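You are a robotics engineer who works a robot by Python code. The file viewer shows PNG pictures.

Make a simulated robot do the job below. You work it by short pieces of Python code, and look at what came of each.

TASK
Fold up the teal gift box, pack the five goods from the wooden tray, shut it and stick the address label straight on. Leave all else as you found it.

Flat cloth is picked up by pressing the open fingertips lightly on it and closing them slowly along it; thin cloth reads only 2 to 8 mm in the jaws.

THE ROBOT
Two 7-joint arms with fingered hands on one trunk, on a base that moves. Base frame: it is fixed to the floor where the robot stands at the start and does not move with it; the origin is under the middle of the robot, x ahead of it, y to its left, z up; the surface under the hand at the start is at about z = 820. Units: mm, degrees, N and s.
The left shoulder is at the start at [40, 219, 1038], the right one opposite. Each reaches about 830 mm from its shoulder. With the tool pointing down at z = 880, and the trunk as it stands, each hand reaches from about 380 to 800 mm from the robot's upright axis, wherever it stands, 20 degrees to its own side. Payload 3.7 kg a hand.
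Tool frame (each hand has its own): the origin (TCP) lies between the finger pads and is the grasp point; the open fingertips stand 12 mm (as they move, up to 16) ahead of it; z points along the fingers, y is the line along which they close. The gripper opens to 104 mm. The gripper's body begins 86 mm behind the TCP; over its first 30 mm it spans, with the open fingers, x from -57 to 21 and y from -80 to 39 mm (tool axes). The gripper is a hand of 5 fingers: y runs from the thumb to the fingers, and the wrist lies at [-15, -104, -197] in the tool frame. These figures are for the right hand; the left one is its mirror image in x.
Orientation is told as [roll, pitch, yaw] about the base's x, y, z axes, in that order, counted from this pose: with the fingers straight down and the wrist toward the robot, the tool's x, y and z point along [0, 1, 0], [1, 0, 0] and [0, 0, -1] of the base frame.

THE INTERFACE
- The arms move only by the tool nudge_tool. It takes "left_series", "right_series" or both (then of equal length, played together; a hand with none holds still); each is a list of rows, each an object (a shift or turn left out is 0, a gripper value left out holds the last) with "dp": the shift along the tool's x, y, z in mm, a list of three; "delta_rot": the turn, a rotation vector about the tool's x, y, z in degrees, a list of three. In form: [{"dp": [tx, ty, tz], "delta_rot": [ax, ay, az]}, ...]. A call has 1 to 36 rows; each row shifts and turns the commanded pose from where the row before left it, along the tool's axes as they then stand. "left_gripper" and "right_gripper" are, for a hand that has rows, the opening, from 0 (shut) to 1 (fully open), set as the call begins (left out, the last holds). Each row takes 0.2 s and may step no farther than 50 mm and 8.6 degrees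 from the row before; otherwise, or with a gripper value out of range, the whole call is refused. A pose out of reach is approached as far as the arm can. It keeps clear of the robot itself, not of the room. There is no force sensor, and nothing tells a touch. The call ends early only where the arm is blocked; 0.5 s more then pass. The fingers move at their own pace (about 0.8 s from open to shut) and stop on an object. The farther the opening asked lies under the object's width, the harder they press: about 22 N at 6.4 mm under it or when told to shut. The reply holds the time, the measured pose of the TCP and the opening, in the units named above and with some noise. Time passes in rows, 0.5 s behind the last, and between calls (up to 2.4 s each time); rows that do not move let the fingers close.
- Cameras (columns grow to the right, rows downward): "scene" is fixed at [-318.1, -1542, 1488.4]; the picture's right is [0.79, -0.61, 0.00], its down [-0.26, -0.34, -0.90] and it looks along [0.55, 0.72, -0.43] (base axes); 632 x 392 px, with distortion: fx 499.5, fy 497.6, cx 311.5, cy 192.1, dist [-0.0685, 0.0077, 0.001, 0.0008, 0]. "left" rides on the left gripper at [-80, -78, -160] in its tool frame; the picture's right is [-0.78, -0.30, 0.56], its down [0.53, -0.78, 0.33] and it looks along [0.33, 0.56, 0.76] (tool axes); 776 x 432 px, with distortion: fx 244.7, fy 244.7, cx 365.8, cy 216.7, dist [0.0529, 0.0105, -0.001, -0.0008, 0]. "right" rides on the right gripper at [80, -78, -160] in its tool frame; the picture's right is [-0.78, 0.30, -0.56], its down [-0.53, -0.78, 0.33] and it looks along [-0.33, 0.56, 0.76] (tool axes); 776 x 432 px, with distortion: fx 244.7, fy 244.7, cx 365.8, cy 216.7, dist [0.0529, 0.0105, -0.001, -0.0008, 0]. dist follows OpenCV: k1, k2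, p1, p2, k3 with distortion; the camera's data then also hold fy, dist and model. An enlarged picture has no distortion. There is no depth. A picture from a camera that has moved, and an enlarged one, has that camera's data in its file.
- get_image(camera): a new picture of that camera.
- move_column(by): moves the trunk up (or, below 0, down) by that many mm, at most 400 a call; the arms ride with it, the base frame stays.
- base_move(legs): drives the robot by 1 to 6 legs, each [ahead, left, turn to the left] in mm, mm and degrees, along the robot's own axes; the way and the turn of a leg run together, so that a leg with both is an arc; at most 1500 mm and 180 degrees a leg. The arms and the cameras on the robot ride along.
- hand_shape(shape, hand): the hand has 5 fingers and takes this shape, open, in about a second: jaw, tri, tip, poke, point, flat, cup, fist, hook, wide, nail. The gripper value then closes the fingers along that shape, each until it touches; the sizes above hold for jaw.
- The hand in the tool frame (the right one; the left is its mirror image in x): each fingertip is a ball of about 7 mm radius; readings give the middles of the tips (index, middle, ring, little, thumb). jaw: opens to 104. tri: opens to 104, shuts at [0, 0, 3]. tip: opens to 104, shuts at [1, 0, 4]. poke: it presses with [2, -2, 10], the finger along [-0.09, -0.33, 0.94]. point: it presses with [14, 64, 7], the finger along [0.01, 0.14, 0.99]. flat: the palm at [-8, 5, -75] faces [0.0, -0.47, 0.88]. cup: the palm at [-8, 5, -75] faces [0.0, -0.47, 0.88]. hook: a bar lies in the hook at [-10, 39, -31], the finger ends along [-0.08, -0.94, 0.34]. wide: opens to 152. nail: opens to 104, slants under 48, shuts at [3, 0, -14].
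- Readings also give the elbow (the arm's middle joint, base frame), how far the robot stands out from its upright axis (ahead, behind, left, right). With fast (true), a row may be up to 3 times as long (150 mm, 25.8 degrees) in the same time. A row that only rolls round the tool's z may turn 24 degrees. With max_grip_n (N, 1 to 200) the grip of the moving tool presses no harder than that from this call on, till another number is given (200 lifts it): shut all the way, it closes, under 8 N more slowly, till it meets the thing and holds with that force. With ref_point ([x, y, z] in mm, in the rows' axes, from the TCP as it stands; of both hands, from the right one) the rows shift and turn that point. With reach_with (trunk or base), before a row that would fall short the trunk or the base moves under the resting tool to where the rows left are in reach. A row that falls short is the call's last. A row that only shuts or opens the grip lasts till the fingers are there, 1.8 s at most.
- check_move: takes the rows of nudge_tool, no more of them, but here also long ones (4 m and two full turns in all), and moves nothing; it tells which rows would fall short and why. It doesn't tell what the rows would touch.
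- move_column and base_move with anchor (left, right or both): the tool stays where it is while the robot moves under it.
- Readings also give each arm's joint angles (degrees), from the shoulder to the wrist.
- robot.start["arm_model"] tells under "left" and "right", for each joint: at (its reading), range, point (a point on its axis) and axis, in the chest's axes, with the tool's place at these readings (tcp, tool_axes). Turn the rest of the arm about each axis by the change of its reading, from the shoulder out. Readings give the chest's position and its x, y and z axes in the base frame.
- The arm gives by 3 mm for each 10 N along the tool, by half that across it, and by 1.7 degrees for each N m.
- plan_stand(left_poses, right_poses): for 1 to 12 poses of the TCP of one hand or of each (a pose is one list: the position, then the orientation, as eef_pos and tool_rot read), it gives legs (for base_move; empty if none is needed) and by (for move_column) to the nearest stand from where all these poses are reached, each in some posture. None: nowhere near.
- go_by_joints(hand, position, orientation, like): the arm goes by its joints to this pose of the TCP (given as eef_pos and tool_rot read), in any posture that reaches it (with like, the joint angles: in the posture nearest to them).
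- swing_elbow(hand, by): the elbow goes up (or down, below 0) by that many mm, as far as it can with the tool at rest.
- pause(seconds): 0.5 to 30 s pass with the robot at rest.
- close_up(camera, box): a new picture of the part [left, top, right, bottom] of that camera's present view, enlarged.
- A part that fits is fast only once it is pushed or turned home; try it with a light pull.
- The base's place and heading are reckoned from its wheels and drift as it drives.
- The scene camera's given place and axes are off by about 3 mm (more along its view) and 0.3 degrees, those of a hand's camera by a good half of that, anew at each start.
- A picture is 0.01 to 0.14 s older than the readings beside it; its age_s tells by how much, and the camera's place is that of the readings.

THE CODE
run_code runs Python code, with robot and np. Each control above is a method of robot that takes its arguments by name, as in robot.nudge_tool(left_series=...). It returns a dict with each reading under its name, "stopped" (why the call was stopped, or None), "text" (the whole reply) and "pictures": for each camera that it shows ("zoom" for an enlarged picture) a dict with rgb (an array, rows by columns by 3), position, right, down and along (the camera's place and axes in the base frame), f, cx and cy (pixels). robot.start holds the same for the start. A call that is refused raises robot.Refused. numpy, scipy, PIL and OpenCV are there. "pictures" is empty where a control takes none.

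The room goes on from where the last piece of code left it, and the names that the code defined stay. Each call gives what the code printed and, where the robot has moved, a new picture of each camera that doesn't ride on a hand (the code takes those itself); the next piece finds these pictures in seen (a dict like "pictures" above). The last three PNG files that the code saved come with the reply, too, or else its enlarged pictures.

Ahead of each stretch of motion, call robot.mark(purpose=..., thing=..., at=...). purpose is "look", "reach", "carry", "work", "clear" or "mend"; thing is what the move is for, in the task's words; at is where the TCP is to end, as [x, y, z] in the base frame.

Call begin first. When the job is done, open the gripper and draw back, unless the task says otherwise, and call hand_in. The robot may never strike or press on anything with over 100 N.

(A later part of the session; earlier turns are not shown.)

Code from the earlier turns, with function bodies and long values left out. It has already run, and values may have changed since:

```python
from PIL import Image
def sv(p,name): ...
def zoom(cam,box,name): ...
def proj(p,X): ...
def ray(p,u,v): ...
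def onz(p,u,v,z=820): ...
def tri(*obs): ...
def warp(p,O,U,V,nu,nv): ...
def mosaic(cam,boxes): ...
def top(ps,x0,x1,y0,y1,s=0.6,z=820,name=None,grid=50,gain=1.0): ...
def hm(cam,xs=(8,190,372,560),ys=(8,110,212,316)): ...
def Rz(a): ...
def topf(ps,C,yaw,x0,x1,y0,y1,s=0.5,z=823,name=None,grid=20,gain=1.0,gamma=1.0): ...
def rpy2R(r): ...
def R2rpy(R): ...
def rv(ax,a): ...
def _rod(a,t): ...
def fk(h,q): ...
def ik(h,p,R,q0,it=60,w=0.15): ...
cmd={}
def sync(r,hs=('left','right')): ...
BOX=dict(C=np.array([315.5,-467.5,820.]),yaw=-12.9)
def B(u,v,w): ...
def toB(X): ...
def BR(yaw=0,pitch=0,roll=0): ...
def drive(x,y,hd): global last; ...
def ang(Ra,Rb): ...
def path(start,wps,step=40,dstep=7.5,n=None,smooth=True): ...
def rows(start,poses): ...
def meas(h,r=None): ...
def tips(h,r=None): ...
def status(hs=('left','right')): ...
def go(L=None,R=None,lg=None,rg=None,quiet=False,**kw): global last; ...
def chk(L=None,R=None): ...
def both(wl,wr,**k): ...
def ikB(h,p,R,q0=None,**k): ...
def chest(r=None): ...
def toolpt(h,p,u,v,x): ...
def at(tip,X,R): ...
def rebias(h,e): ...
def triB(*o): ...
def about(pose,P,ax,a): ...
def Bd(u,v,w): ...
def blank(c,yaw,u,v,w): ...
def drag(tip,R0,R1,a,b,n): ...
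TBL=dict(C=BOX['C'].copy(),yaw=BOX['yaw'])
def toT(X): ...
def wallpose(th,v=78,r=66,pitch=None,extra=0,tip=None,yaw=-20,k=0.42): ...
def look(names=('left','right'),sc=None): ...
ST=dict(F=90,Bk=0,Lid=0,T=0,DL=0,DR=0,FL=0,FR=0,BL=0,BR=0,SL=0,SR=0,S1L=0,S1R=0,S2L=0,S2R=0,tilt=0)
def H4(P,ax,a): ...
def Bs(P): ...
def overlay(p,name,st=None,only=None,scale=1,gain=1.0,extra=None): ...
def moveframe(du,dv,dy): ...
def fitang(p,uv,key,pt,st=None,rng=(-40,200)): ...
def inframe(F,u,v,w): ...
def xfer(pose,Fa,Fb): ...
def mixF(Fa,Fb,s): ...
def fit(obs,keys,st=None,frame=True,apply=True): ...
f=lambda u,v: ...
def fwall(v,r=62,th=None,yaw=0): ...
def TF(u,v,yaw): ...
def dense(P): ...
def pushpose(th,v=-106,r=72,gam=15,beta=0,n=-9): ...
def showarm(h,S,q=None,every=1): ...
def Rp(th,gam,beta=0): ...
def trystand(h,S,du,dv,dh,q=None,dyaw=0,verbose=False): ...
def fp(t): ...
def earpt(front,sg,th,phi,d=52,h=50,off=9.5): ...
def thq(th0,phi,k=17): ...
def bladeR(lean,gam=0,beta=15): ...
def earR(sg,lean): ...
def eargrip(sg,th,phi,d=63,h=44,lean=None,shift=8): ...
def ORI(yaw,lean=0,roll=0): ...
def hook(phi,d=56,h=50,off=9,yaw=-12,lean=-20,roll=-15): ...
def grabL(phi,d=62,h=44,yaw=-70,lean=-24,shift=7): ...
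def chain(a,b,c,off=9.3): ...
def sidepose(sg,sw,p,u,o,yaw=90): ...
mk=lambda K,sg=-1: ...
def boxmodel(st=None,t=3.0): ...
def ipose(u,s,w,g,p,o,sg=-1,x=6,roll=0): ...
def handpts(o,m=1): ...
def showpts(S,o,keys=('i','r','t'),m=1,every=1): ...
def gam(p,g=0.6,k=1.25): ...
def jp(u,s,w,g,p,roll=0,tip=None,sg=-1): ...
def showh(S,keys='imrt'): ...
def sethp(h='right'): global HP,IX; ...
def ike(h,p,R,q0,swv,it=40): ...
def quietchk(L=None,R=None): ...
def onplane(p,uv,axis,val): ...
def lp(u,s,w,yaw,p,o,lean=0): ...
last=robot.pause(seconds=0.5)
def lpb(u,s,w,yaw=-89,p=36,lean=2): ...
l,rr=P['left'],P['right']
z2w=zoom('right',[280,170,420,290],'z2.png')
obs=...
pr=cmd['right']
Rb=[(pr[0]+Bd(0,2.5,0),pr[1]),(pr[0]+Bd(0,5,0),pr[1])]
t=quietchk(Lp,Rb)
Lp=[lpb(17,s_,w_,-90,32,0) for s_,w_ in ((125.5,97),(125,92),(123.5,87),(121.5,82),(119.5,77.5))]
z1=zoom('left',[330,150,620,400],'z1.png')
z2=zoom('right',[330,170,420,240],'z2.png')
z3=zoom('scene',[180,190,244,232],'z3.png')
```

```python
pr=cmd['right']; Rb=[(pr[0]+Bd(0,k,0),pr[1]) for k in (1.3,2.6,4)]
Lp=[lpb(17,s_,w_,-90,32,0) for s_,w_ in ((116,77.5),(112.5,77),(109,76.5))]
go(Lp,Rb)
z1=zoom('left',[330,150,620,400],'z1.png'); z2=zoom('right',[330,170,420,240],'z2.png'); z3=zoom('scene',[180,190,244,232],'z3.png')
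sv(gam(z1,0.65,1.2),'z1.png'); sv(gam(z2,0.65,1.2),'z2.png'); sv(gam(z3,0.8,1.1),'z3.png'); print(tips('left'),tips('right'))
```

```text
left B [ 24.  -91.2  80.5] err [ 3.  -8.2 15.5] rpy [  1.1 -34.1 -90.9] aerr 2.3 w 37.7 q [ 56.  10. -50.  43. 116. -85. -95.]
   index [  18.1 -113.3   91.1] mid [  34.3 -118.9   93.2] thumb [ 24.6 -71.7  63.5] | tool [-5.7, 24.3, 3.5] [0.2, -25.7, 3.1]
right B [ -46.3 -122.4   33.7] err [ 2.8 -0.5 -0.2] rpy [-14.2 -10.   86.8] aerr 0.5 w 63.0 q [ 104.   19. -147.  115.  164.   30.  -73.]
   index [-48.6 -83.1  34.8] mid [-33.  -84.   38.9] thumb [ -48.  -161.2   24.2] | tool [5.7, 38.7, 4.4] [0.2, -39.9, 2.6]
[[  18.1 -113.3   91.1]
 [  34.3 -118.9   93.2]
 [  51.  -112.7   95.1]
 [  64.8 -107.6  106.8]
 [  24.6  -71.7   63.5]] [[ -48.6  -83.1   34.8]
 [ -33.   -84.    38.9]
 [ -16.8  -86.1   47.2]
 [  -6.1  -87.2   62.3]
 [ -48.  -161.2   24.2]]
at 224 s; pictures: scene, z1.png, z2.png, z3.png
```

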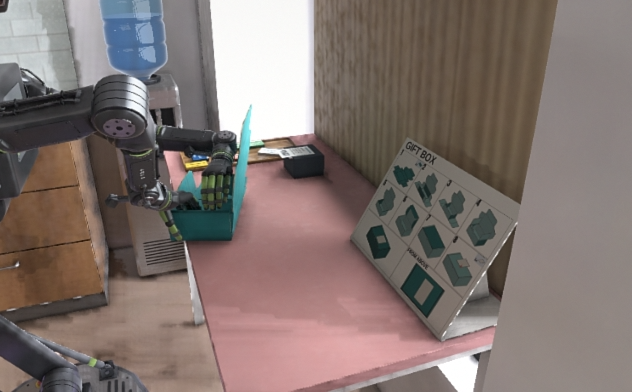

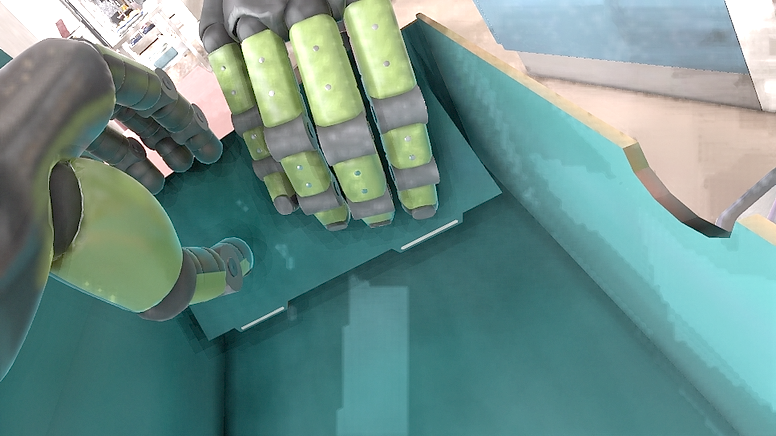

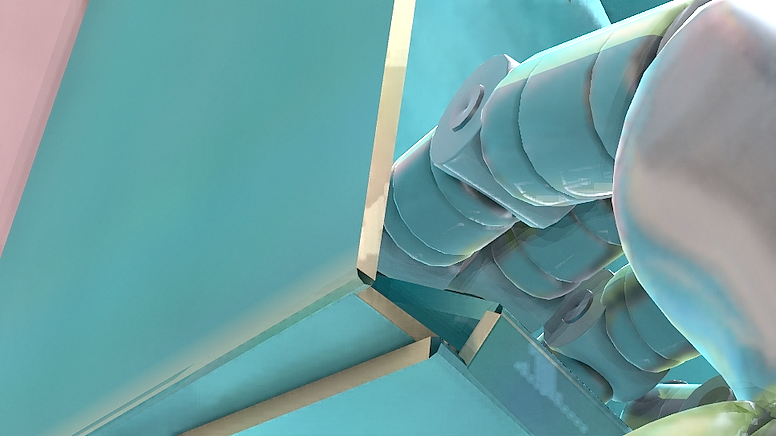

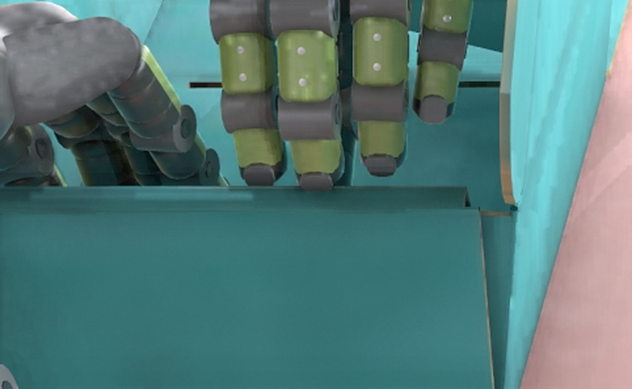

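```python
P=look(('left','right'))
z1=zoom('left',[330,150,620,400],'z1.png'); z2=zoom('right',[330,170,420,240],'z2.png')
z3=zoom('scene',[165,175,265,245],'z3.png')
status()
```

```text
left B [ 24.  -91.2  80.5] err [ 3.  -8.2 15.5] rpy [  1.1 -34.1 -90.9] aerr 2.3 w 37.7 q [ 56.  10. -50.  43. 116. -85. -95.]
   index [  18.1 -113.3   91.1] mid [  34.3 -118.9   93.2] thumb [ 24.6 -71.7  63.5] | tool [-5.7, 24.3, 3.5] [0.2, -25.7, 3.1]
right B [ -46.3 -122.4   33.7] err [ 2.8 -0.5 -0.2] rpy [-14.2 -10.   86.8] aerr 0.5 w 63.0 q [ 104.   19. -147.  115.  164.   30.  -73.]
   index [-48.6 -83.1  34.8] mid [-33.  -84.   38.9] thumb [ -48.  -161.2   24.2] | tool [5.7, 38.7, 4.4] [0.2, -39.9, 2.6]
at 224 s; pictures: z1.png, z2.png, z3.png
```

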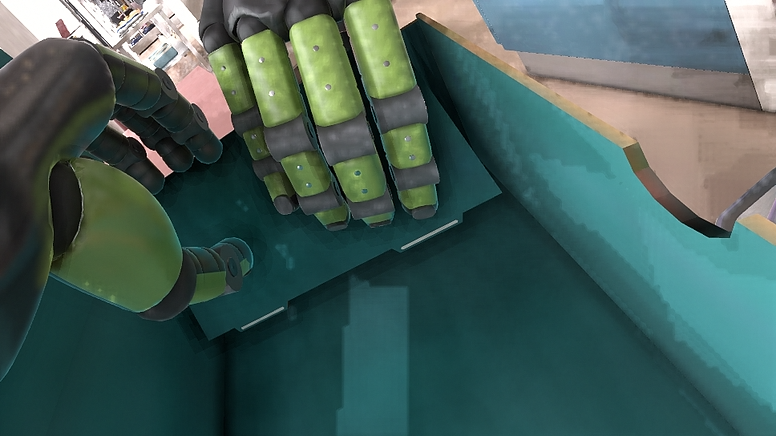

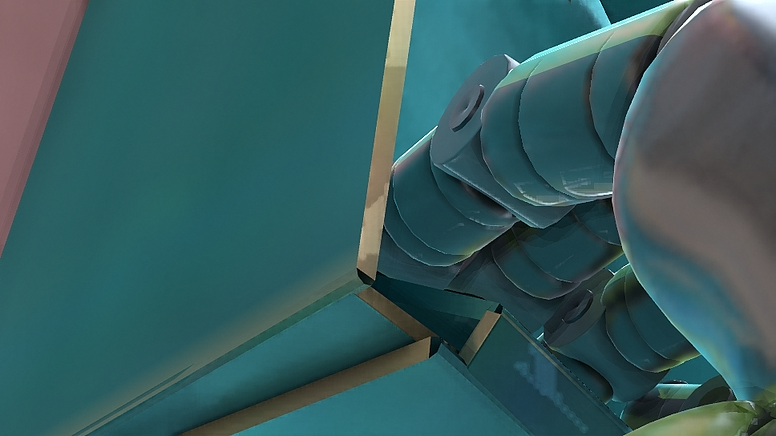

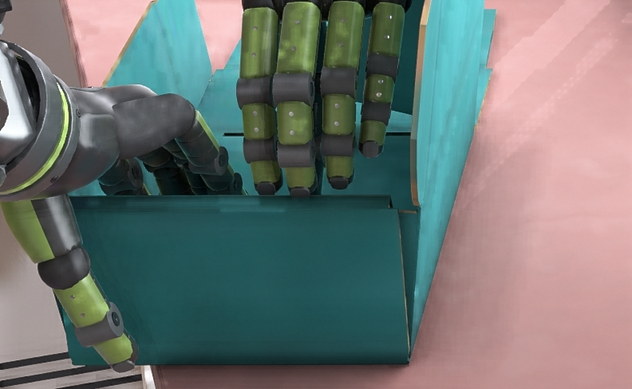

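```python
z4=zoom('scene',[200,195,240,221],'z1.png')
z5=zoom('right',[355,200,400,235],'z2.png')
```

```text
at 224 s; pictures: z1.png, z2.png
```

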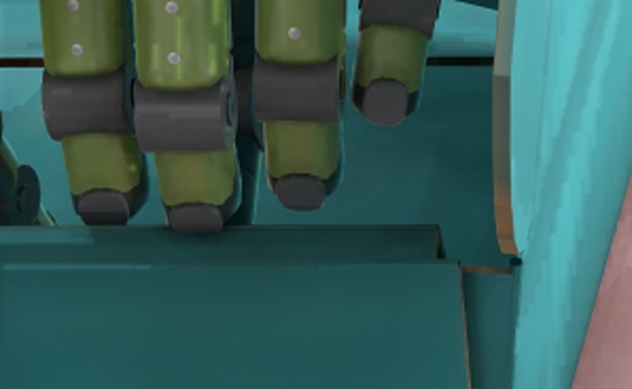

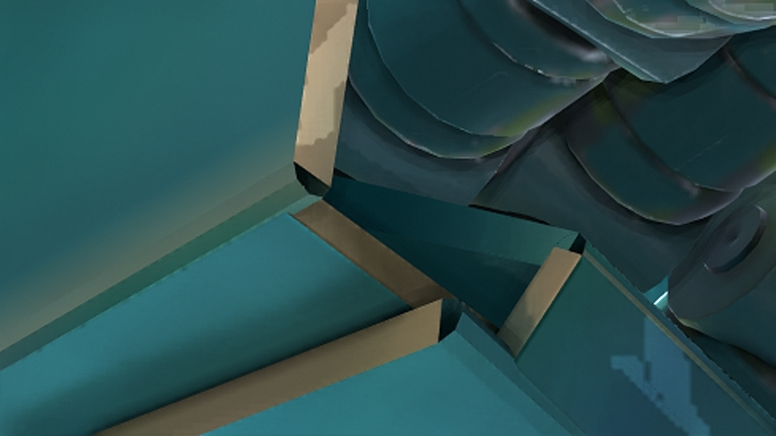

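```python
ST.update(S1R=40,S2R=108)
overlay(z2,'z2.png',only=['F','FR','SR','S1R','S2R','DR','Lid','Bk','BR'])
overlay(z4,'z1.png',only=['SR','S1R','S2R','DR','Lid','Bk','BR'])
sv(P['right'],'right.png')
print(toB(P['right']['position']),toB(P['left']['position']))
```

```text
[-168. -215.  155.] [-58.1  63.3 167.7]
at 224 s; pictures: z2.png, z1.png, right.png
```

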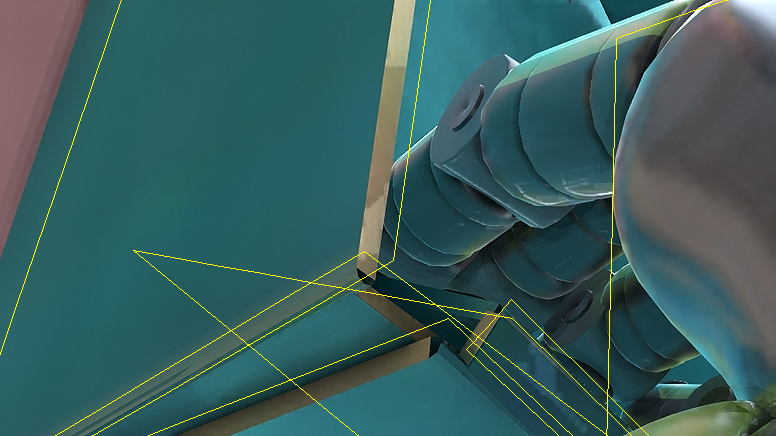

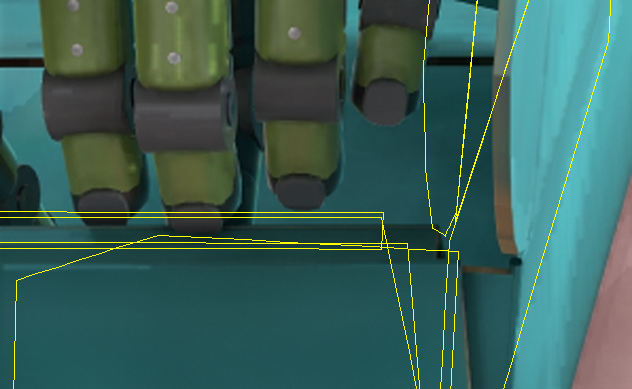

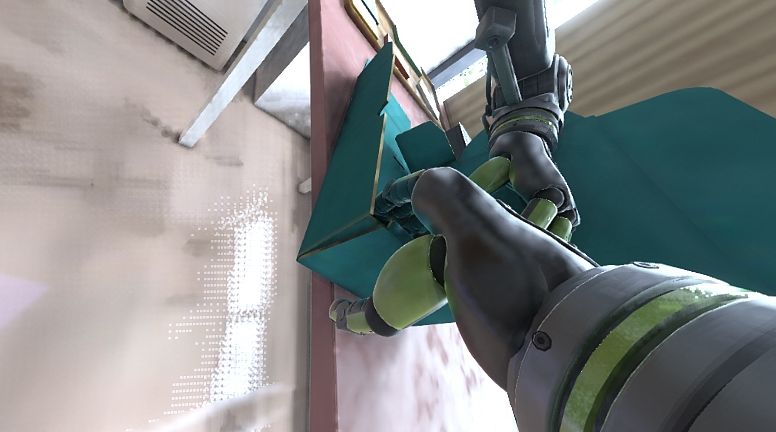

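```python
print(last['text'])
print(np.array(last['left_fingertips'])); print(np.array(last['right_fingertips']))
print(tips('left')); print(tips('right'))
print(robot.start['text'][:3000])
```

```text
t: 223.8
left_eef_pos: [171.1, -451.8, 900.5]
left_tool_rot: [1.1, -34.1, -128.4]
left_width: 37.7
left_shape: jaw
left_fingertips: [[-5.7, 24.3, 3.5], [10.6, 29.9, 5.1], [27.3, 25.6, 0.2], [41.3, 27.8, -12.1], [0.2, -25.7, 3.1]]
left_joint angles: [56.4, 10.2, -49.9, 42.7, 116.1, -85.3, -94.6]
left_elbow: [72.6, -127.3, 1045.1]
right_eef_pos: [96.3, -433.7, 853.7]
right_tool_rot: [-14.2, -10.0, 49.3]
right_width: 63.0
right_shape: jaw
right_fingertips: [[5.7, 38.7, 4.4], [-10.4, 39.4, 4.3], [-28.3, 39.7, 0.2], [-42.3, 41.8, -11.6], [0.2, -39.9, 2.6]]
right_joint angles: [103.7, 19.4, -146.8, 114.7, 163.7, 30.0, -72.7]
right_elbow: [-78.8, -682.1, 1264.1]
left joints allow a turn about the tool's z of: [20.0, -240.0]
right joints allow a turn about the tool's z of: [0.0, -230.0]
trunk travel left (down, up): [-445.0, 26.0]
robot x, y, heading: [-307.2, -272.0, -18.0]
stands out: [631.0, 312.0, 336.0, 387.0]
chest position: [-302.0, -274.8, 1207.2]
chest axes: [[0.9495, -0.3138, -0.0003], [0.3138, 0.9495, 0.001], [-0.0001, -0.001, 1.0]]
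[[ -5.7  24.3   3.5]
 [ 10.6  29.9   5.1]
 [ 27.3  25.6   0.2]
 [ 41.3  27.8 -12.1]
 [  0.2 -25.7   3.1]]
[[  5.7  38.7   4.4]
 [-10.4  39.4   4.3]
 [-28.3  39.7   0.2]
 [-42.3  41.8 -11.6]
 [  0.2 -39.9   2.6]]
[[  18.1 -113.3   91.1]
 [  34.3 -118.9   93.2]
 [  51.  -112.7   95.1]
 [  64.8 -107.6  106.8]
 [  24.6  -71.7   63.5]]
[[ -48.6  -83.1   34.8]
 [ -33.   -84.    38.9]
 [ -16.8  -86.1   47.2]
 [  -6.1  -87.2   62.3]
 [ -48.  -161.2   24.2]]
t: 0.0
left_eef_pos: [535.4, -45.5, 1062.1]
left_tool_rot: [0.2, 0.1, 0.0]
left_width: 103.8
left_shape: jaw
left_fingertips: [[-6.3, 57.4, 3.0], [11.0, 58.4, 3.4], [28.0, 60.1, 0.0], [43.4, 56.3, -18.1], [-0.1, -59.0, 2.5]]
left_joint angles: [106.3, 3.9, -69.6, 73.6, 64.5, -101.1, 63.5]
left_elbow: [340.6, 221.5, 1133.4]
right_eef_pos: [321.0, -495.2, 1058.4]
right_tool_rot: [0.0, 0.1, 0.0]
right_width: 103.6
right_shape: jaw
right_fingertips: [[5.4, 57.8, 3.3], [-11.2, 58.9, 3.9], [-27.5, 59.1, 0.0], [-42.4, 57.3, -18.9], [0.4, -59.6, 2.2]]
right_joint angles: [18.1, 80.7, 40.4, 105.1, 86.6, -112.7, 9.7]
right_elbow: [62.5, -532.8, 1005.5]
trunk travel left (down, up): [-275.0, 196.0]
robot x, y, heading: [4.3, -2.5, -0.2]
stands out: [612.0, 409.0, 291.0, 596.0]
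chest position: [0.6, -2.5, 1036.8]
chest axes: [[1.0, 0.0, -0.001], [0.0, 1.0, 0.0024], [0.001, -0.0024, 1.0]]
at 224 s; pictures: none, as the robot has not moved
```

```python
print(proj(P['left'],Bs(np.array([[34,-122,88.],[76,-122,88],[-76,-122,88]]))))
z1=zoom('left',[380,185,450,235],'z1.png'); 
Image.fromarray((255*np.clip(z1['rgb']/255.*1.6,0,1)**0.6).astype(np.uint8)).save('z1.png')
z6=zoom('left',[330,150,620,400],'z6.png'); z6g=dict(z6); z6g['rgb']=(255*np.clip(z6['rgb']/255.*1.6,0,1)**0.6).astype(np.uint8)
overlay(z6g,'z2.png',only=['S1R','S2R','slotR1','slotR-1','F','Bk'])
```

```text
[[357.  241.8]
 [323.7 264.4]
 [468.9 166. ]]
at 224 s; pictures: z1.png, z6.png, z2.png
```

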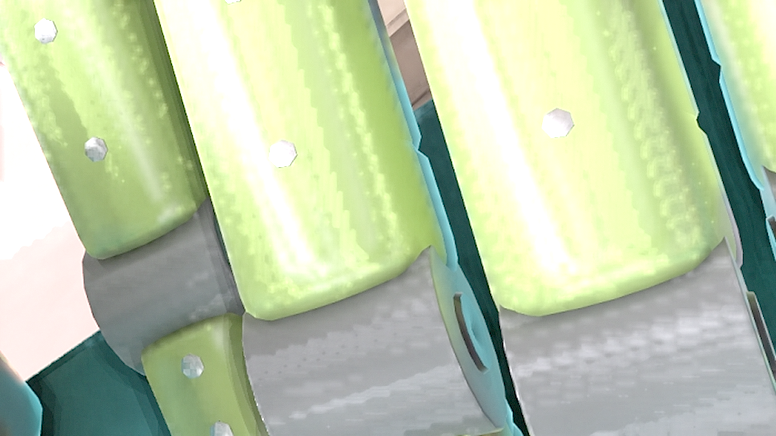

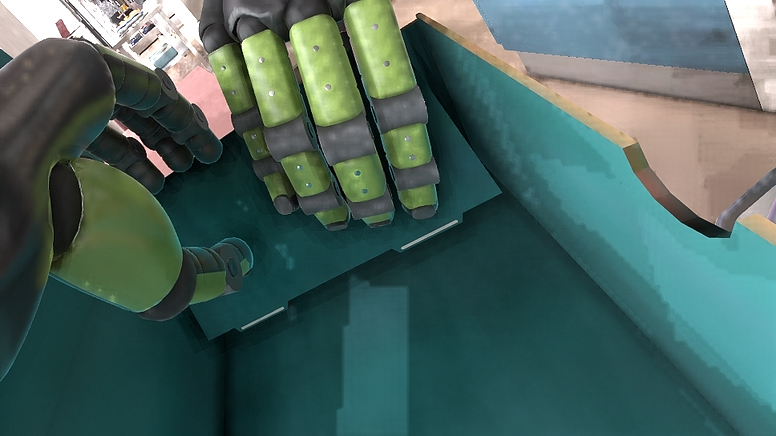

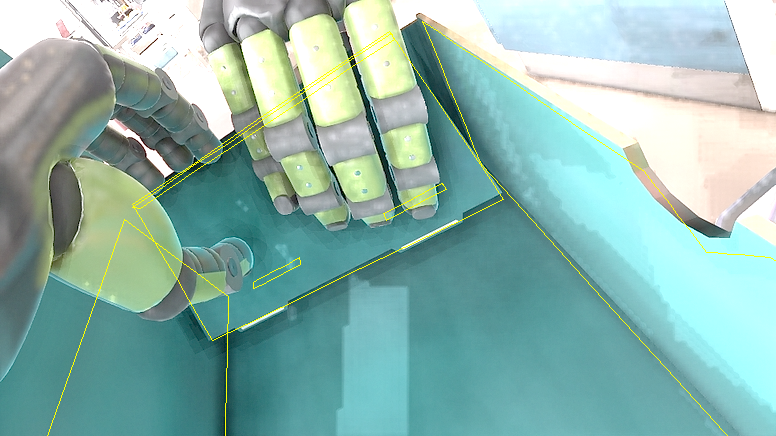

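```python
z7=zoom('left',[352,185,442,240],'z1.png'); 
z7=zoom('left',[335,185,425,235],'z1.png')
z7=zoom('left',[345,195,435,250],'z1.png')
g=gam(z7,0.6,1.3); sv(g,'z1.png')
overlay(g,'z2.png',only=['S1R'])
print(proj(z7,Bs(tips('left'))))
```

```text
[[ 213.4  318.7]
 [  92.2  355.8]
 [ -38.1  451.7]
 [-209.9  471.2]
 [ 322.2  790.6]]
at 224 s; pictures: z1.png, z2.png
```

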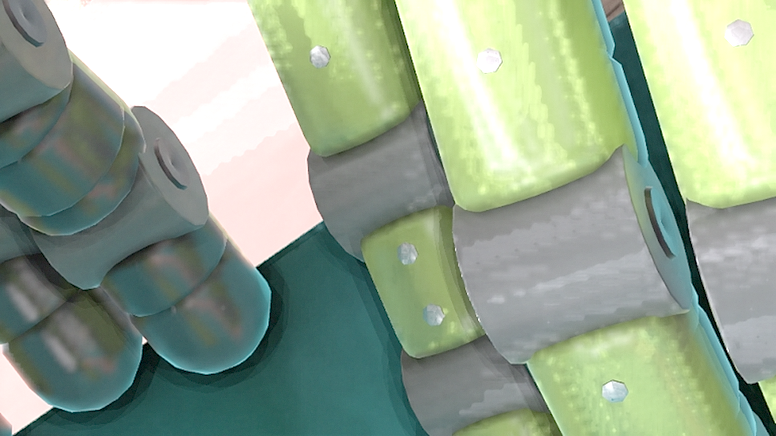

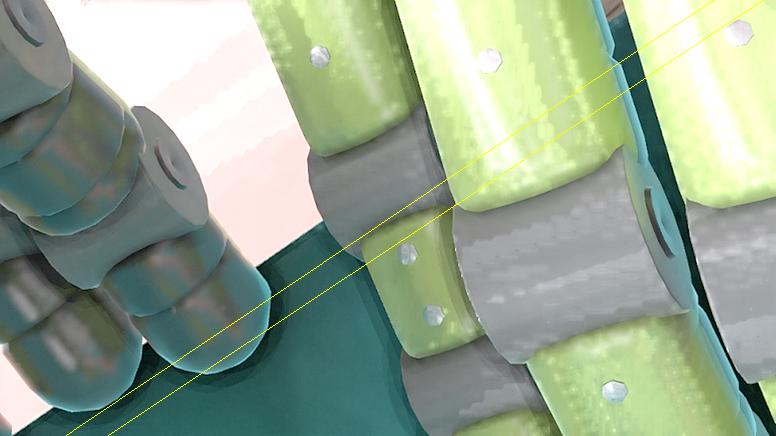

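```python
robot.mark(purpose='work',thing='top of the right side wall of the gift box',at=lpb(17,116,78,-90,32,0)[0].round().tolist())
Ls=[lpb(17,112,86,-90,32,0),lpb(17,116,97,-90,32,0),lpb(17,125.5,99,-90,32,0),lpb(17,126.5,95.5,-90,32,0)]
print(quietchk(L=Ls))
go(L=Ls)
z2=zoom('right',[330,170,420,240],'z2.png')
z7=zoom('left',[335,190,425,245],'z1.png'); sv(gam(z7,0.6,1.3),'z1.png')
```

```text
every row is in reach
left B [  22.  -101.5   86.4] err [ 1.  -1.   2.4] rpy [  0.  -32.2 -89.6] aerr 0.5 w 35.2 q [ 56.  11. -50.  49. 114. -82. -89.]
   index [  16.4 -124.    96.4] mid [  33.5 -125.5   97.1] thumb [ 22.  -81.4  70.1] | tool [-5.7, 24.3, 3.5] [0.2, -25.7, 3.1]
at 225 s; pictures: scene, z2.png, z1.png
```

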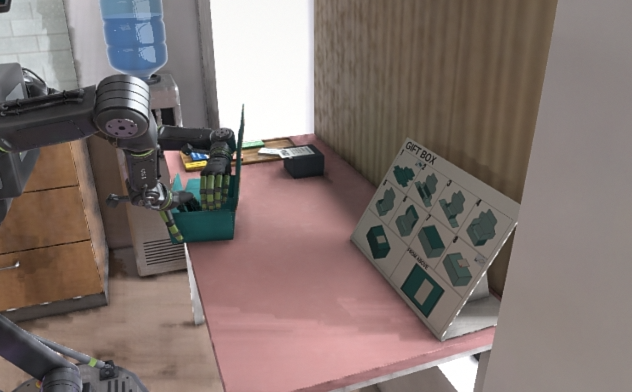

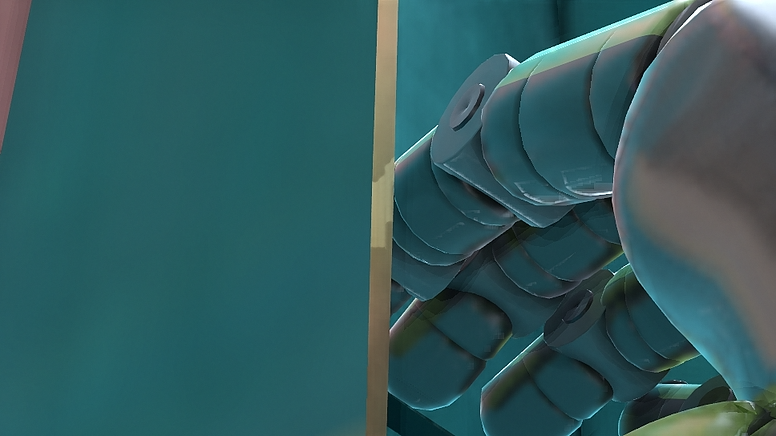

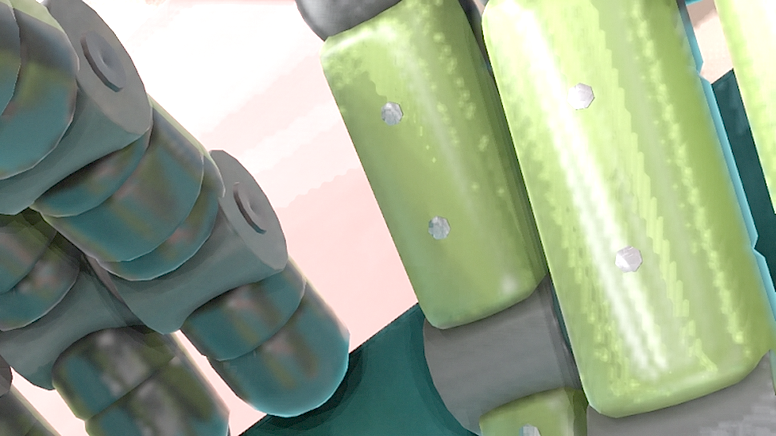

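```python
last=robot.pause(seconds=0.5)
P=look(('left','right'))
z6=zoom('left',[330,150,620,400],'z6.png'); 
overlay(gam(z6,0.6,1.3),'z6.png',only=['S1R','S2R','slotR1','slotR-1','F','Bk'])
z2=zoom('right',[290,150,470,330],'z2.png'); overlay(z2,'z2.png',only=['S1R','S2R','SR','F'])
z3=zoom('scene',[165,175,265,245],'z3.png')
status()
```

```text
left B [  22.3 -101.9   86. ] err [ 1.3 -1.4  2. ] rpy [  0.  -32.1 -89.7] aerr 0.3 w 35.5 q [ 56.  11. -50.  49. 114. -82. -89.]
   index [  16.7 -124.4   95.9] mid [  33.8 -126.    96.7] thumb [ 22.4 -81.8  69.7] | tool [-5.7, 24.3, 3.5] [0.2, -25.7, 3.1]
right B [ -46.8 -120.3   34.4] err [2.3 1.6 0.5] rpy [-14.2 -10.   86.8] aerr 0.5 w 63.2 q [ 104.   19. -147.  115.  164.   30.  -73.]
   index [-49.1 -81.   35.5] mid [-33.1 -81.7  40.4] thumb [ -48.5 -159.1   24.9] | tool [5.7, 38.7, 4.4] [0.2, -39.9, 2.6]
at 226 s; pictures: scene, z6.png, z2.png, z3.png
```

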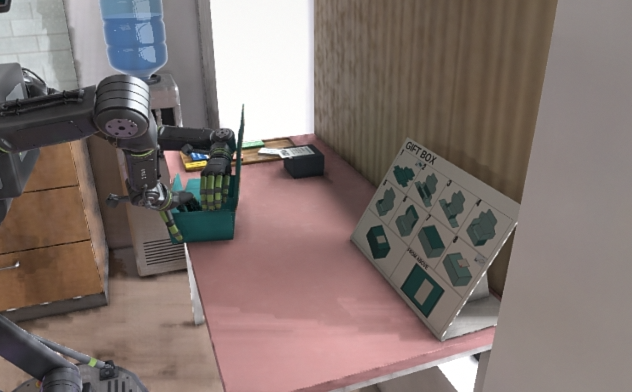

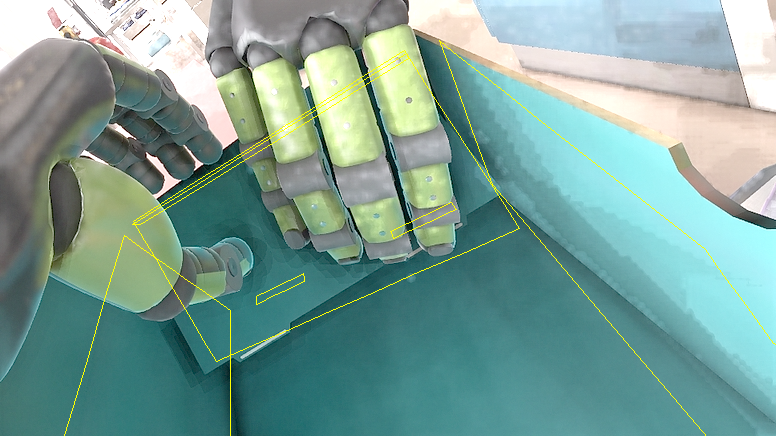

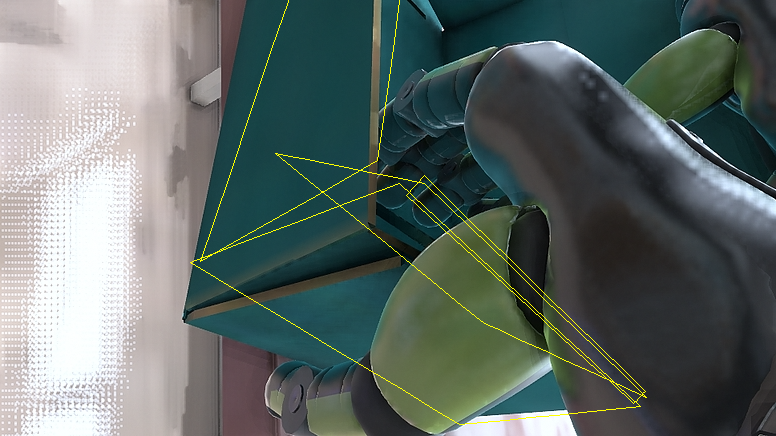

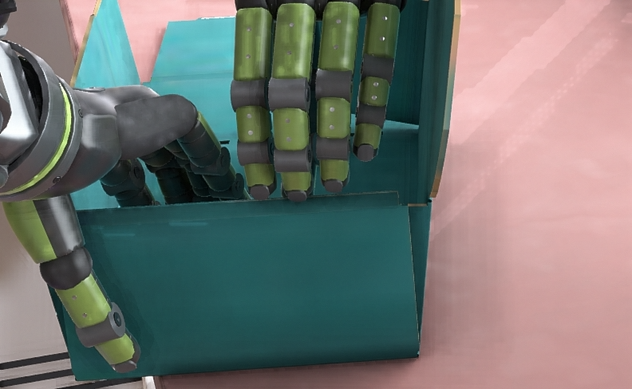

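```python
obs=[(z2,(186,322),'SR',0),(z2,(402,258),'SR',1),(z2,(375,222),'F',1),(z6,(205,374),'S2R',2),(z6,(417,34),'F',1),(z6,(683,147),'F',2)]
x=fit(obs,['F','S2R','SR'],apply=True)
overlay(gam(z6,0.6,1.3),'z6.png',only=['S1R','S2R','slotR1','slotR-1','F','Bk'])
overlay(z2,'z2.png',only=['S1R','S2R','SR','F'])
overlay(gam(P['left'],0.6,1.3),'left.png',scale=1.5)
status(); print(BOX, ST)
```

```text
frame [-11.5  -8.1   7.1] {'F': np.float64(80.5), 'S2R': np.float64(96.4), 'SR': np.float64(88.9)} res mm [-0.3 -1.1  0.4  0.8 -0.5  1.8  0.6  0.7  0.4 -1.6  0.   1.9]
left B [ 22.  -97.2  86. ] err [ 1.1 -1.6  2. ] rpy [  0.  -32.1 -96.7] aerr 0.3 w 35.5 q [ 56.  11. -50.  49. 114. -82. -89.]
   index [  13.7 -118.8   95.9] mid [  30.5 -122.5   96.7] thumb [ 24.5 -77.3  69.7] | tool [-5.7, 24.3, 3.5] [0.2, -25.7, 3.1]
right B [ -48.9 -107.    34.4] err [2.5 1.3 0.5] rpy [-14.2 -10.   79.8] aerr 0.5 w 63.2 q [ 104.   19. -147.  115.  164.   30.  -73.]
   index [-46.3 -67.7  35.5] mid [-30.5 -70.4  40.4] thumb [ -55.3 -145.3   24.9] | tool [5.7, 38.7, 4.4] [0.2, -39.9, 2.6]
{'C': array([ 193.5, -364.3,  820. ]), 'yaw': np.float64(-30.459268771664757)} {'F': 80.4632650509949, 'Bk': 83, 'Lid': -1.8439597263954997, 'T': 0, 'DL': 0, 'DR': 0, 'FL': 0, 'FR': 92.85721526827749, 'BL': 77.18116842617924, 'BR': 90.7933705816331, 'SL': 0, 'SR': 88.87726730029927, 'S1L': 0, 'S1R': 40, 'S2L': 0, 'S2R': 96.36977302602068, 'tilt': 0, 'roll': 0}
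at 226 s; pictures: z6.png, z2.png, left.png
```

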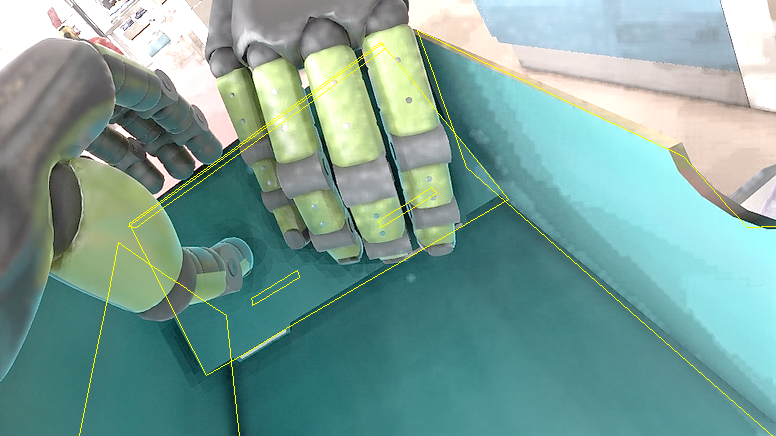

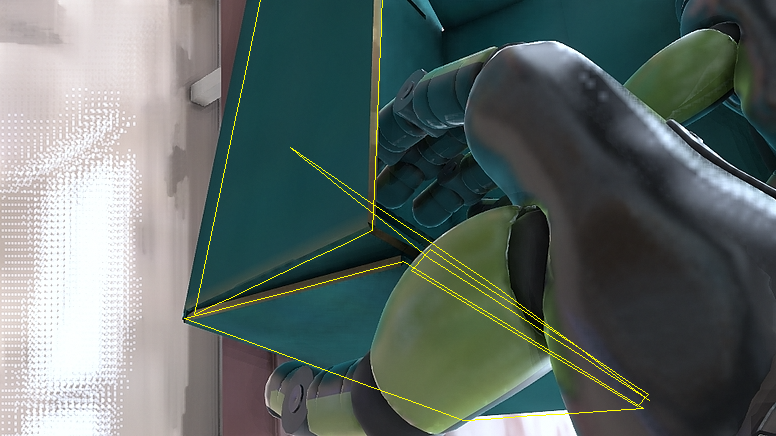

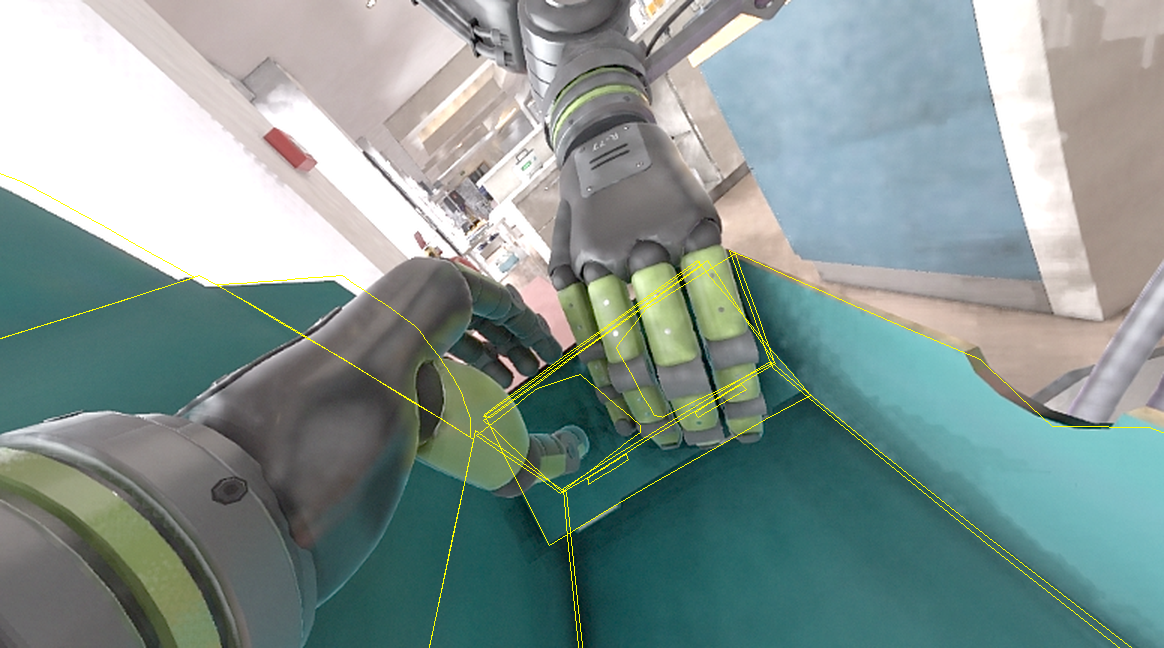

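```python
def tedge(v):
    a,b=toT(B(0,v,0))[0],toT(B(100,v,0))[0]; return (-51-a)/(b-a)*100
print('edge u at v=-122,0,122,290:',[round(tedge(v),1) for v in (-122,0,122,290)], 'box table',toT(B(0,0,0)),BOX['yaw']-TBL['yaw'])
bL=(1.3,-1.4,1.8)
Ls=[lpb(17,123,99,-92,32,0),lpb(18,127.5,98,-87,32,0),lpb(18,127.5,94,-87,32,0),lpb(18,123,86,-87,32,0),lpb(18,117,78,-87,32,0)]
print(quietchk(L=Ls))
for p_ in (28,24,20):
    print(p_,quietchk(L=[lpb(17,123,99,-92,30,0),lpb(18,127.5,98,-87,p_,0),lpb(18,127.5,94,-87,p_,0),lpb(18,117,78,-87,p_,0)]))
```

```text
edge u at v=-122,0,122,290: [np.float64(-41.0), np.float64(-70.0), np.float64(-99.0), np.float64(-138.9)] box table [17.1 61.   0. ] -13.359268771664755
every row is in reach
28 every row is in reach
24 every row is in reach
20 every row is in reach
at 226 s; pictures: scene
```

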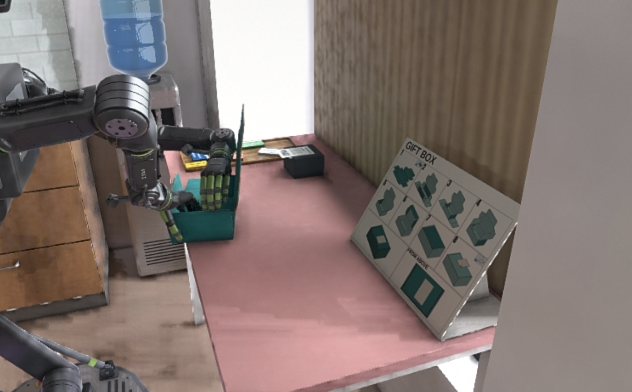

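```python
robot.mark(purpose='work',thing='top of the right side wall of the gift box',at=lpb(18,124,87,-87,24,0)[0].round().tolist())
Ls=[lpb(17,124,99,-92,29,0),lpb(18,128,98,-87,24,0),lpb(18,128,94,-87,24,0),lpb(18,126.5,90,-87,24,0),lpb(18,124.5,86,-87,24,0)]
go(L=Ls); print(np.array(last['left_fingertips']))
z7=zoom('left',[335,190,425,245],'z1.png'); sv(gam(z7,0.6,1.3),'z1.png')
z2=zoom('right',[330,190,420,260],'z2.png'); overlay(z2,'z2.png',only=['S1R','SR','F'])
z4=zoom('scene',[195,195,240,221],'z3.png')
```

```text
left B [  22.6 -103.4   82. ] err [ 1.2 -5.   4.9] rpy [  0.3 -24.8 -86.9] aerr 0.9 w 36.5 q [ 53.  17. -53.  66. 106. -69. -73.]
   index [  18.1 -129.7   89.6] mid [  35.1 -129.4   90. ] thumb [ 21.6 -81.4  68.4] | tool [-5.9, 26.8, 4.0] [0.2, -25.7, 3.1]
[[ -5.9  26.8   4. ]
 [ 11.1  27.6   4. ]
 [ 27.3  25.6   0.2]
 [ 41.3  27.8 -12.1]
 [  0.2 -25.7   3.1]]
at 227 s; pictures: scene, z1.png, z2.png, z3.png
```

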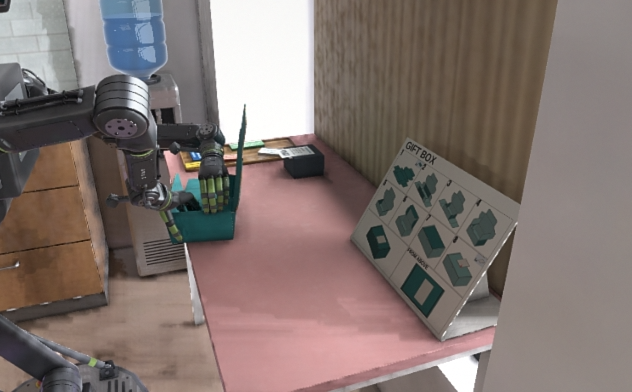

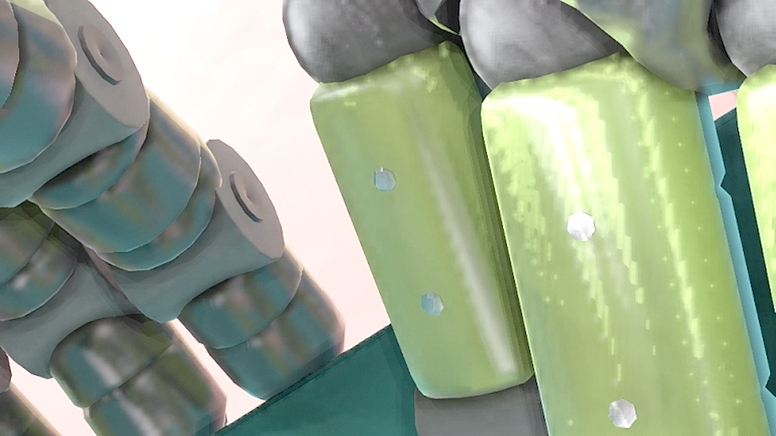

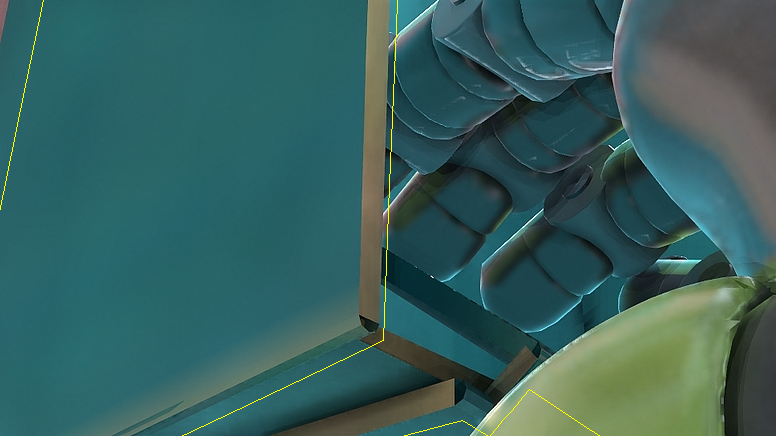

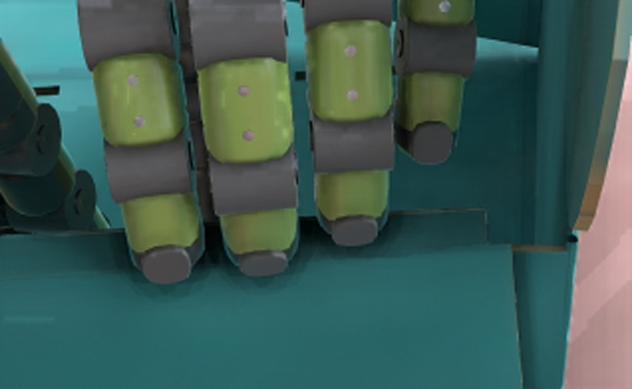

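```python
pR=toB(cmd['right'][0]); print(pR, R2rpy(Rz(-BOX['yaw'])@cmd['right'][1]))
tR=(B(-49,-109,34),BR(84,-10,-14))
Rs=path(cmd['right'],[tR],n=3)+[tR]*4
print(quietchk(R=Rs))
robot.mark(purpose='work',thing='right inner wall of the gift box',at=tR[0].round().tolist())
go(R=Rs,rg=0.25,max_grip_n=7); status(('left',)); print(np.array(last['right_fingertips']))
z6=zoom('left',[330,150,620,400],'z6.png'); overlay(gam(z6,0.6,1.3),'z6.png',only=['S1R','S2R','slotR1','slotR-1','F','Bk'])
z2=zoom('right',[330,170,430,260],'z2.png'); overlay(z2,'z2.png',only=['S1R','SR','F'])
z4=zoom('scene',[195,195,240,221],'z3.png')
```

```text
[ -51.4 -108.3   33.9] [-14.2  -9.6  80.1]
every row is in reach
right B [ -46.1 -108.6   32.8] err [ 2.9  0.4 -1.2] rpy [-14.  -10.   83.8] aerr 0.2 w 45.9 q [ 103.   21. -146.  113.  159.   25.  -73.]
   index [-46.8 -75.8  33. ] mid [-30.9 -77.5  38.5] thumb [ -47.5 -132.6   27.3] | tool [5.5, 32.0, 4.2] [-0.8, -24.6, 1.5]
left B [  22.2 -103.3   81.9] err [ 0.8 -5.   4.8] rpy [  0.2 -24.6 -86.8] aerr 0.7 w 36.0 q [ 53.  17. -53.  66. 106. -69. -73.]
   index [  17.2 -128.1   88.6] mid [  32.7 -126.8   89.2] thumb [ 21.2 -81.3  68.4] | tool [-6.4, 25.0, 4.0] [0.2, -25.7, 3.1]
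[[  5.5  32.    4.2]
 [-11.3  33.    2.9]
 [-28.4  31.6   0.7]
 [-42.9  29.1 -12.4]
 [ -0.8 -24.6   1.5]]
at 230 s; pictures: scene, z6.png, z2.png, z3.png
```

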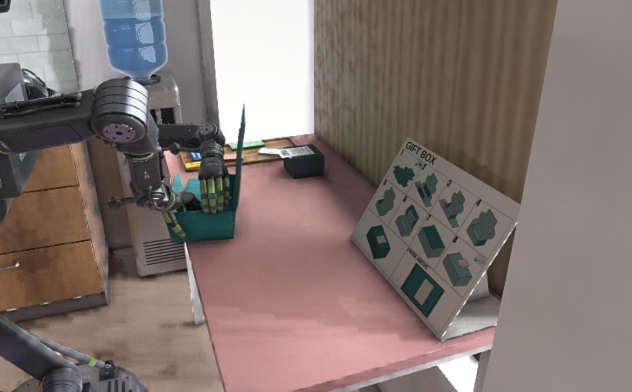

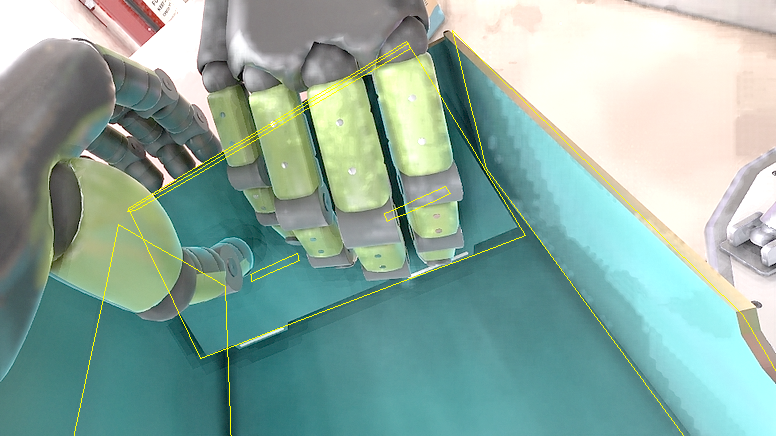

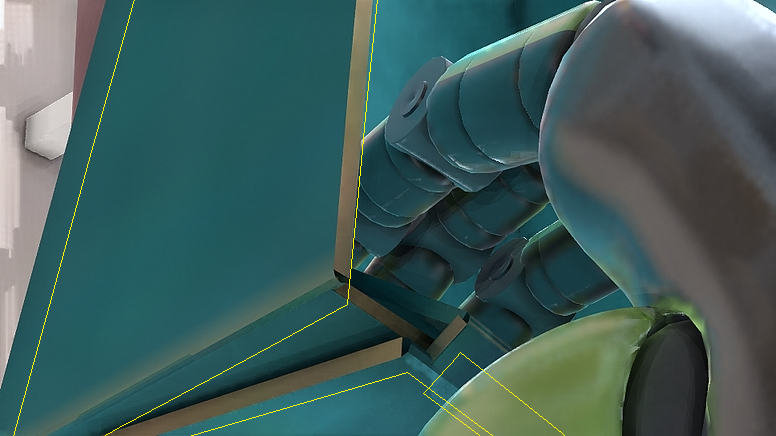

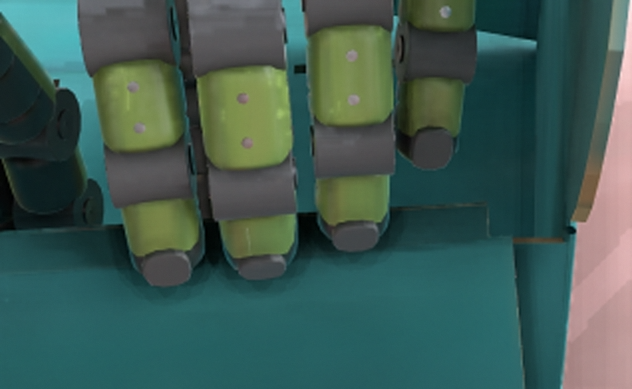

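```python
z8=zoom('right',[280,190,400,300],'z1.png')
obs=[(z2,(402,339),'SR',1),(z2,(349,272),'F',1),(z6,(200,362),'S2R',2),(z6,(447,33),'F',1),(z6,(739,311),'F',2)]
x=fit(obs,['F','S2R'],apply=True)
overlay(z8,'z1.png',only=['S1R','SR','F'])
overlay(z2,'z2.png',only=['S1R','SR','F'])
overlay(gam(z6,0.6,1.3),'z6.png',only=['S1R','S2R','slotR1','slotR-1','F','Bk'])
status()
```

```text
frame [-2.3  0.8 -0.4] {'F': np.float64(83.1), 'S2R': np.float64(93.1)} res mm [-1.1  1.2  0.7  2.6  0.2  0.2  1.7 -0.3  0.3  2.1]
left B [  25.2 -104.    81.9] err [ 0.8 -5.   4.8] rpy [  0.2 -24.6 -86.5] aerr 0.7 w 36.0 q [ 53.  17. -53.  66. 106. -69. -73.]
   index [  20.3 -128.8   88.6] mid [  35.8 -127.4   89.2] thumb [ 24.  -82.   68.4] | tool [-6.4, 25.0, 4.0] [0.2, -25.7, 3.1]
right B [ -43.1 -109.7   32.8] err [ 2.9  0.4 -1.2] rpy [-14.  -10.   84.1] aerr 0.2 w 45.9 q [ 103.   21. -146.  113.  159.   25.  -73.]
   index [-44.  -76.9  33. ] mid [-28.1 -78.5  38.5] thumb [ -44.4 -133.7   27.3] | tool [5.5, 32.0, 4.2] [-0.8, -24.6, 1.5]
at 230 s; pictures: z1.png, z2.png, z6.png
```

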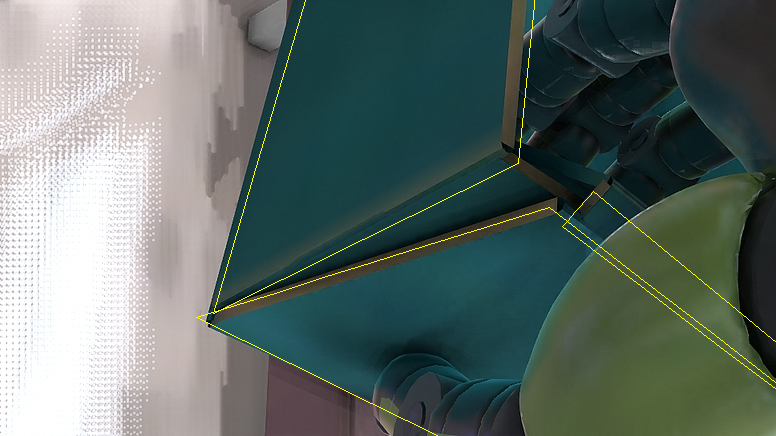

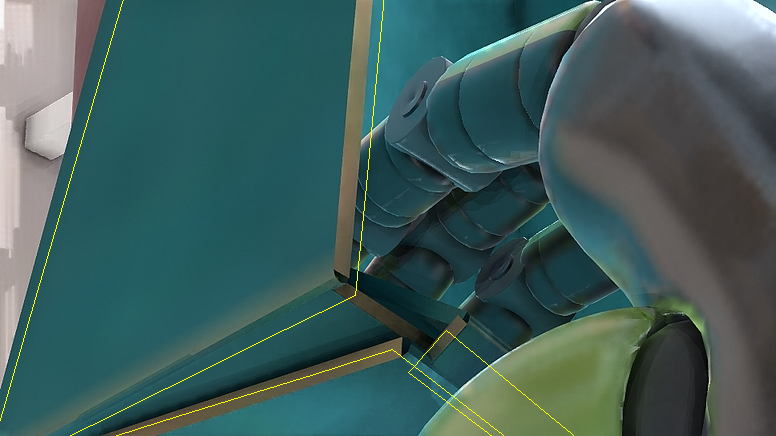

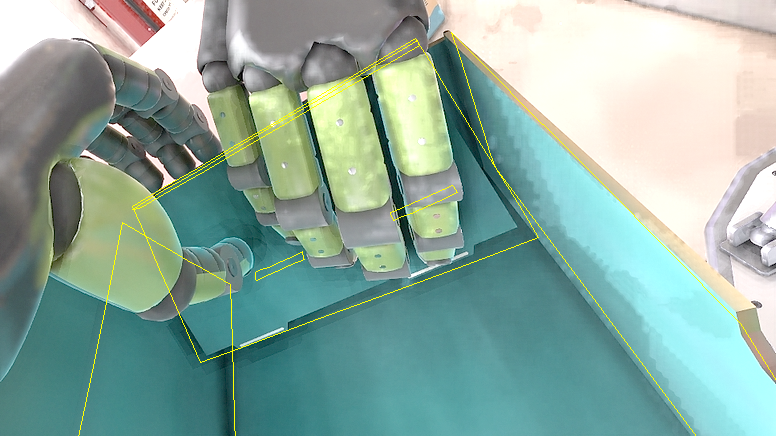

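```python
p0,R0=cmd['left']
Ls=[(p0+Bd(0,0,7),R0),(p0+Bd(0,3,12),R0),(p0+Bd(0,3.5,8),R0),(p0+Bd(0,4,5),R0)]
robot.mark(purpose='work',thing='top of the right side wall of the gift box',at=Ls[-1][0].round().tolist())
go(L=Ls); print(np.array(last['left_fingertips'])); status(('right',))
z7=zoom('left',[335,190,425,245],'z1.png'); sv(gam(z7,0.6,1.3),'z1.png')
z2=zoom('right',[330,170,430,260],'z2.png')
z4=zoom('scene',[195,195,240,221],'z3.png')
```

```text
left B [ 25.3 -97.9  87.9] err [ 1.  -2.8  5.8] rpy [  0.2 -24.6 -86.5] aerr 0.7 w 36.0 q [ 54.  18. -54.  67. 107. -69. -73.]
   index [  20.5 -122.6   94.6] mid [  37.8 -120.4   95. ] thumb [ 24.2 -75.8  74.4] | tool [-6.4, 25.0, 4.0] [0.2, -25.7, 3.1]
[[ -6.4  25.    4. ]
 [ 11.   24.1   3.3]
 [ 27.3  25.6   0.2]
 [ 41.3  27.8 -12.1]
 [  0.2 -25.7   3.1]]
right B [ -44.6 -108.6   32.6] err [ 1.4  1.5 -1.4] rpy [-14.  -10.   84.1] aerr 0.2 w 45.8 q [ 103.   22. -146.  114.  159.   25.  -73.]
   index [-45.6 -75.9  32.8] mid [-29.7 -77.5  38.3] thumb [ -45.9 -132.6   27.1] | tool [5.5, 32.0, 4.2] [-0.8, -24.6, 1.5]
at 231 s; pictures: scene, z1.png, z2.png, z3.png
```

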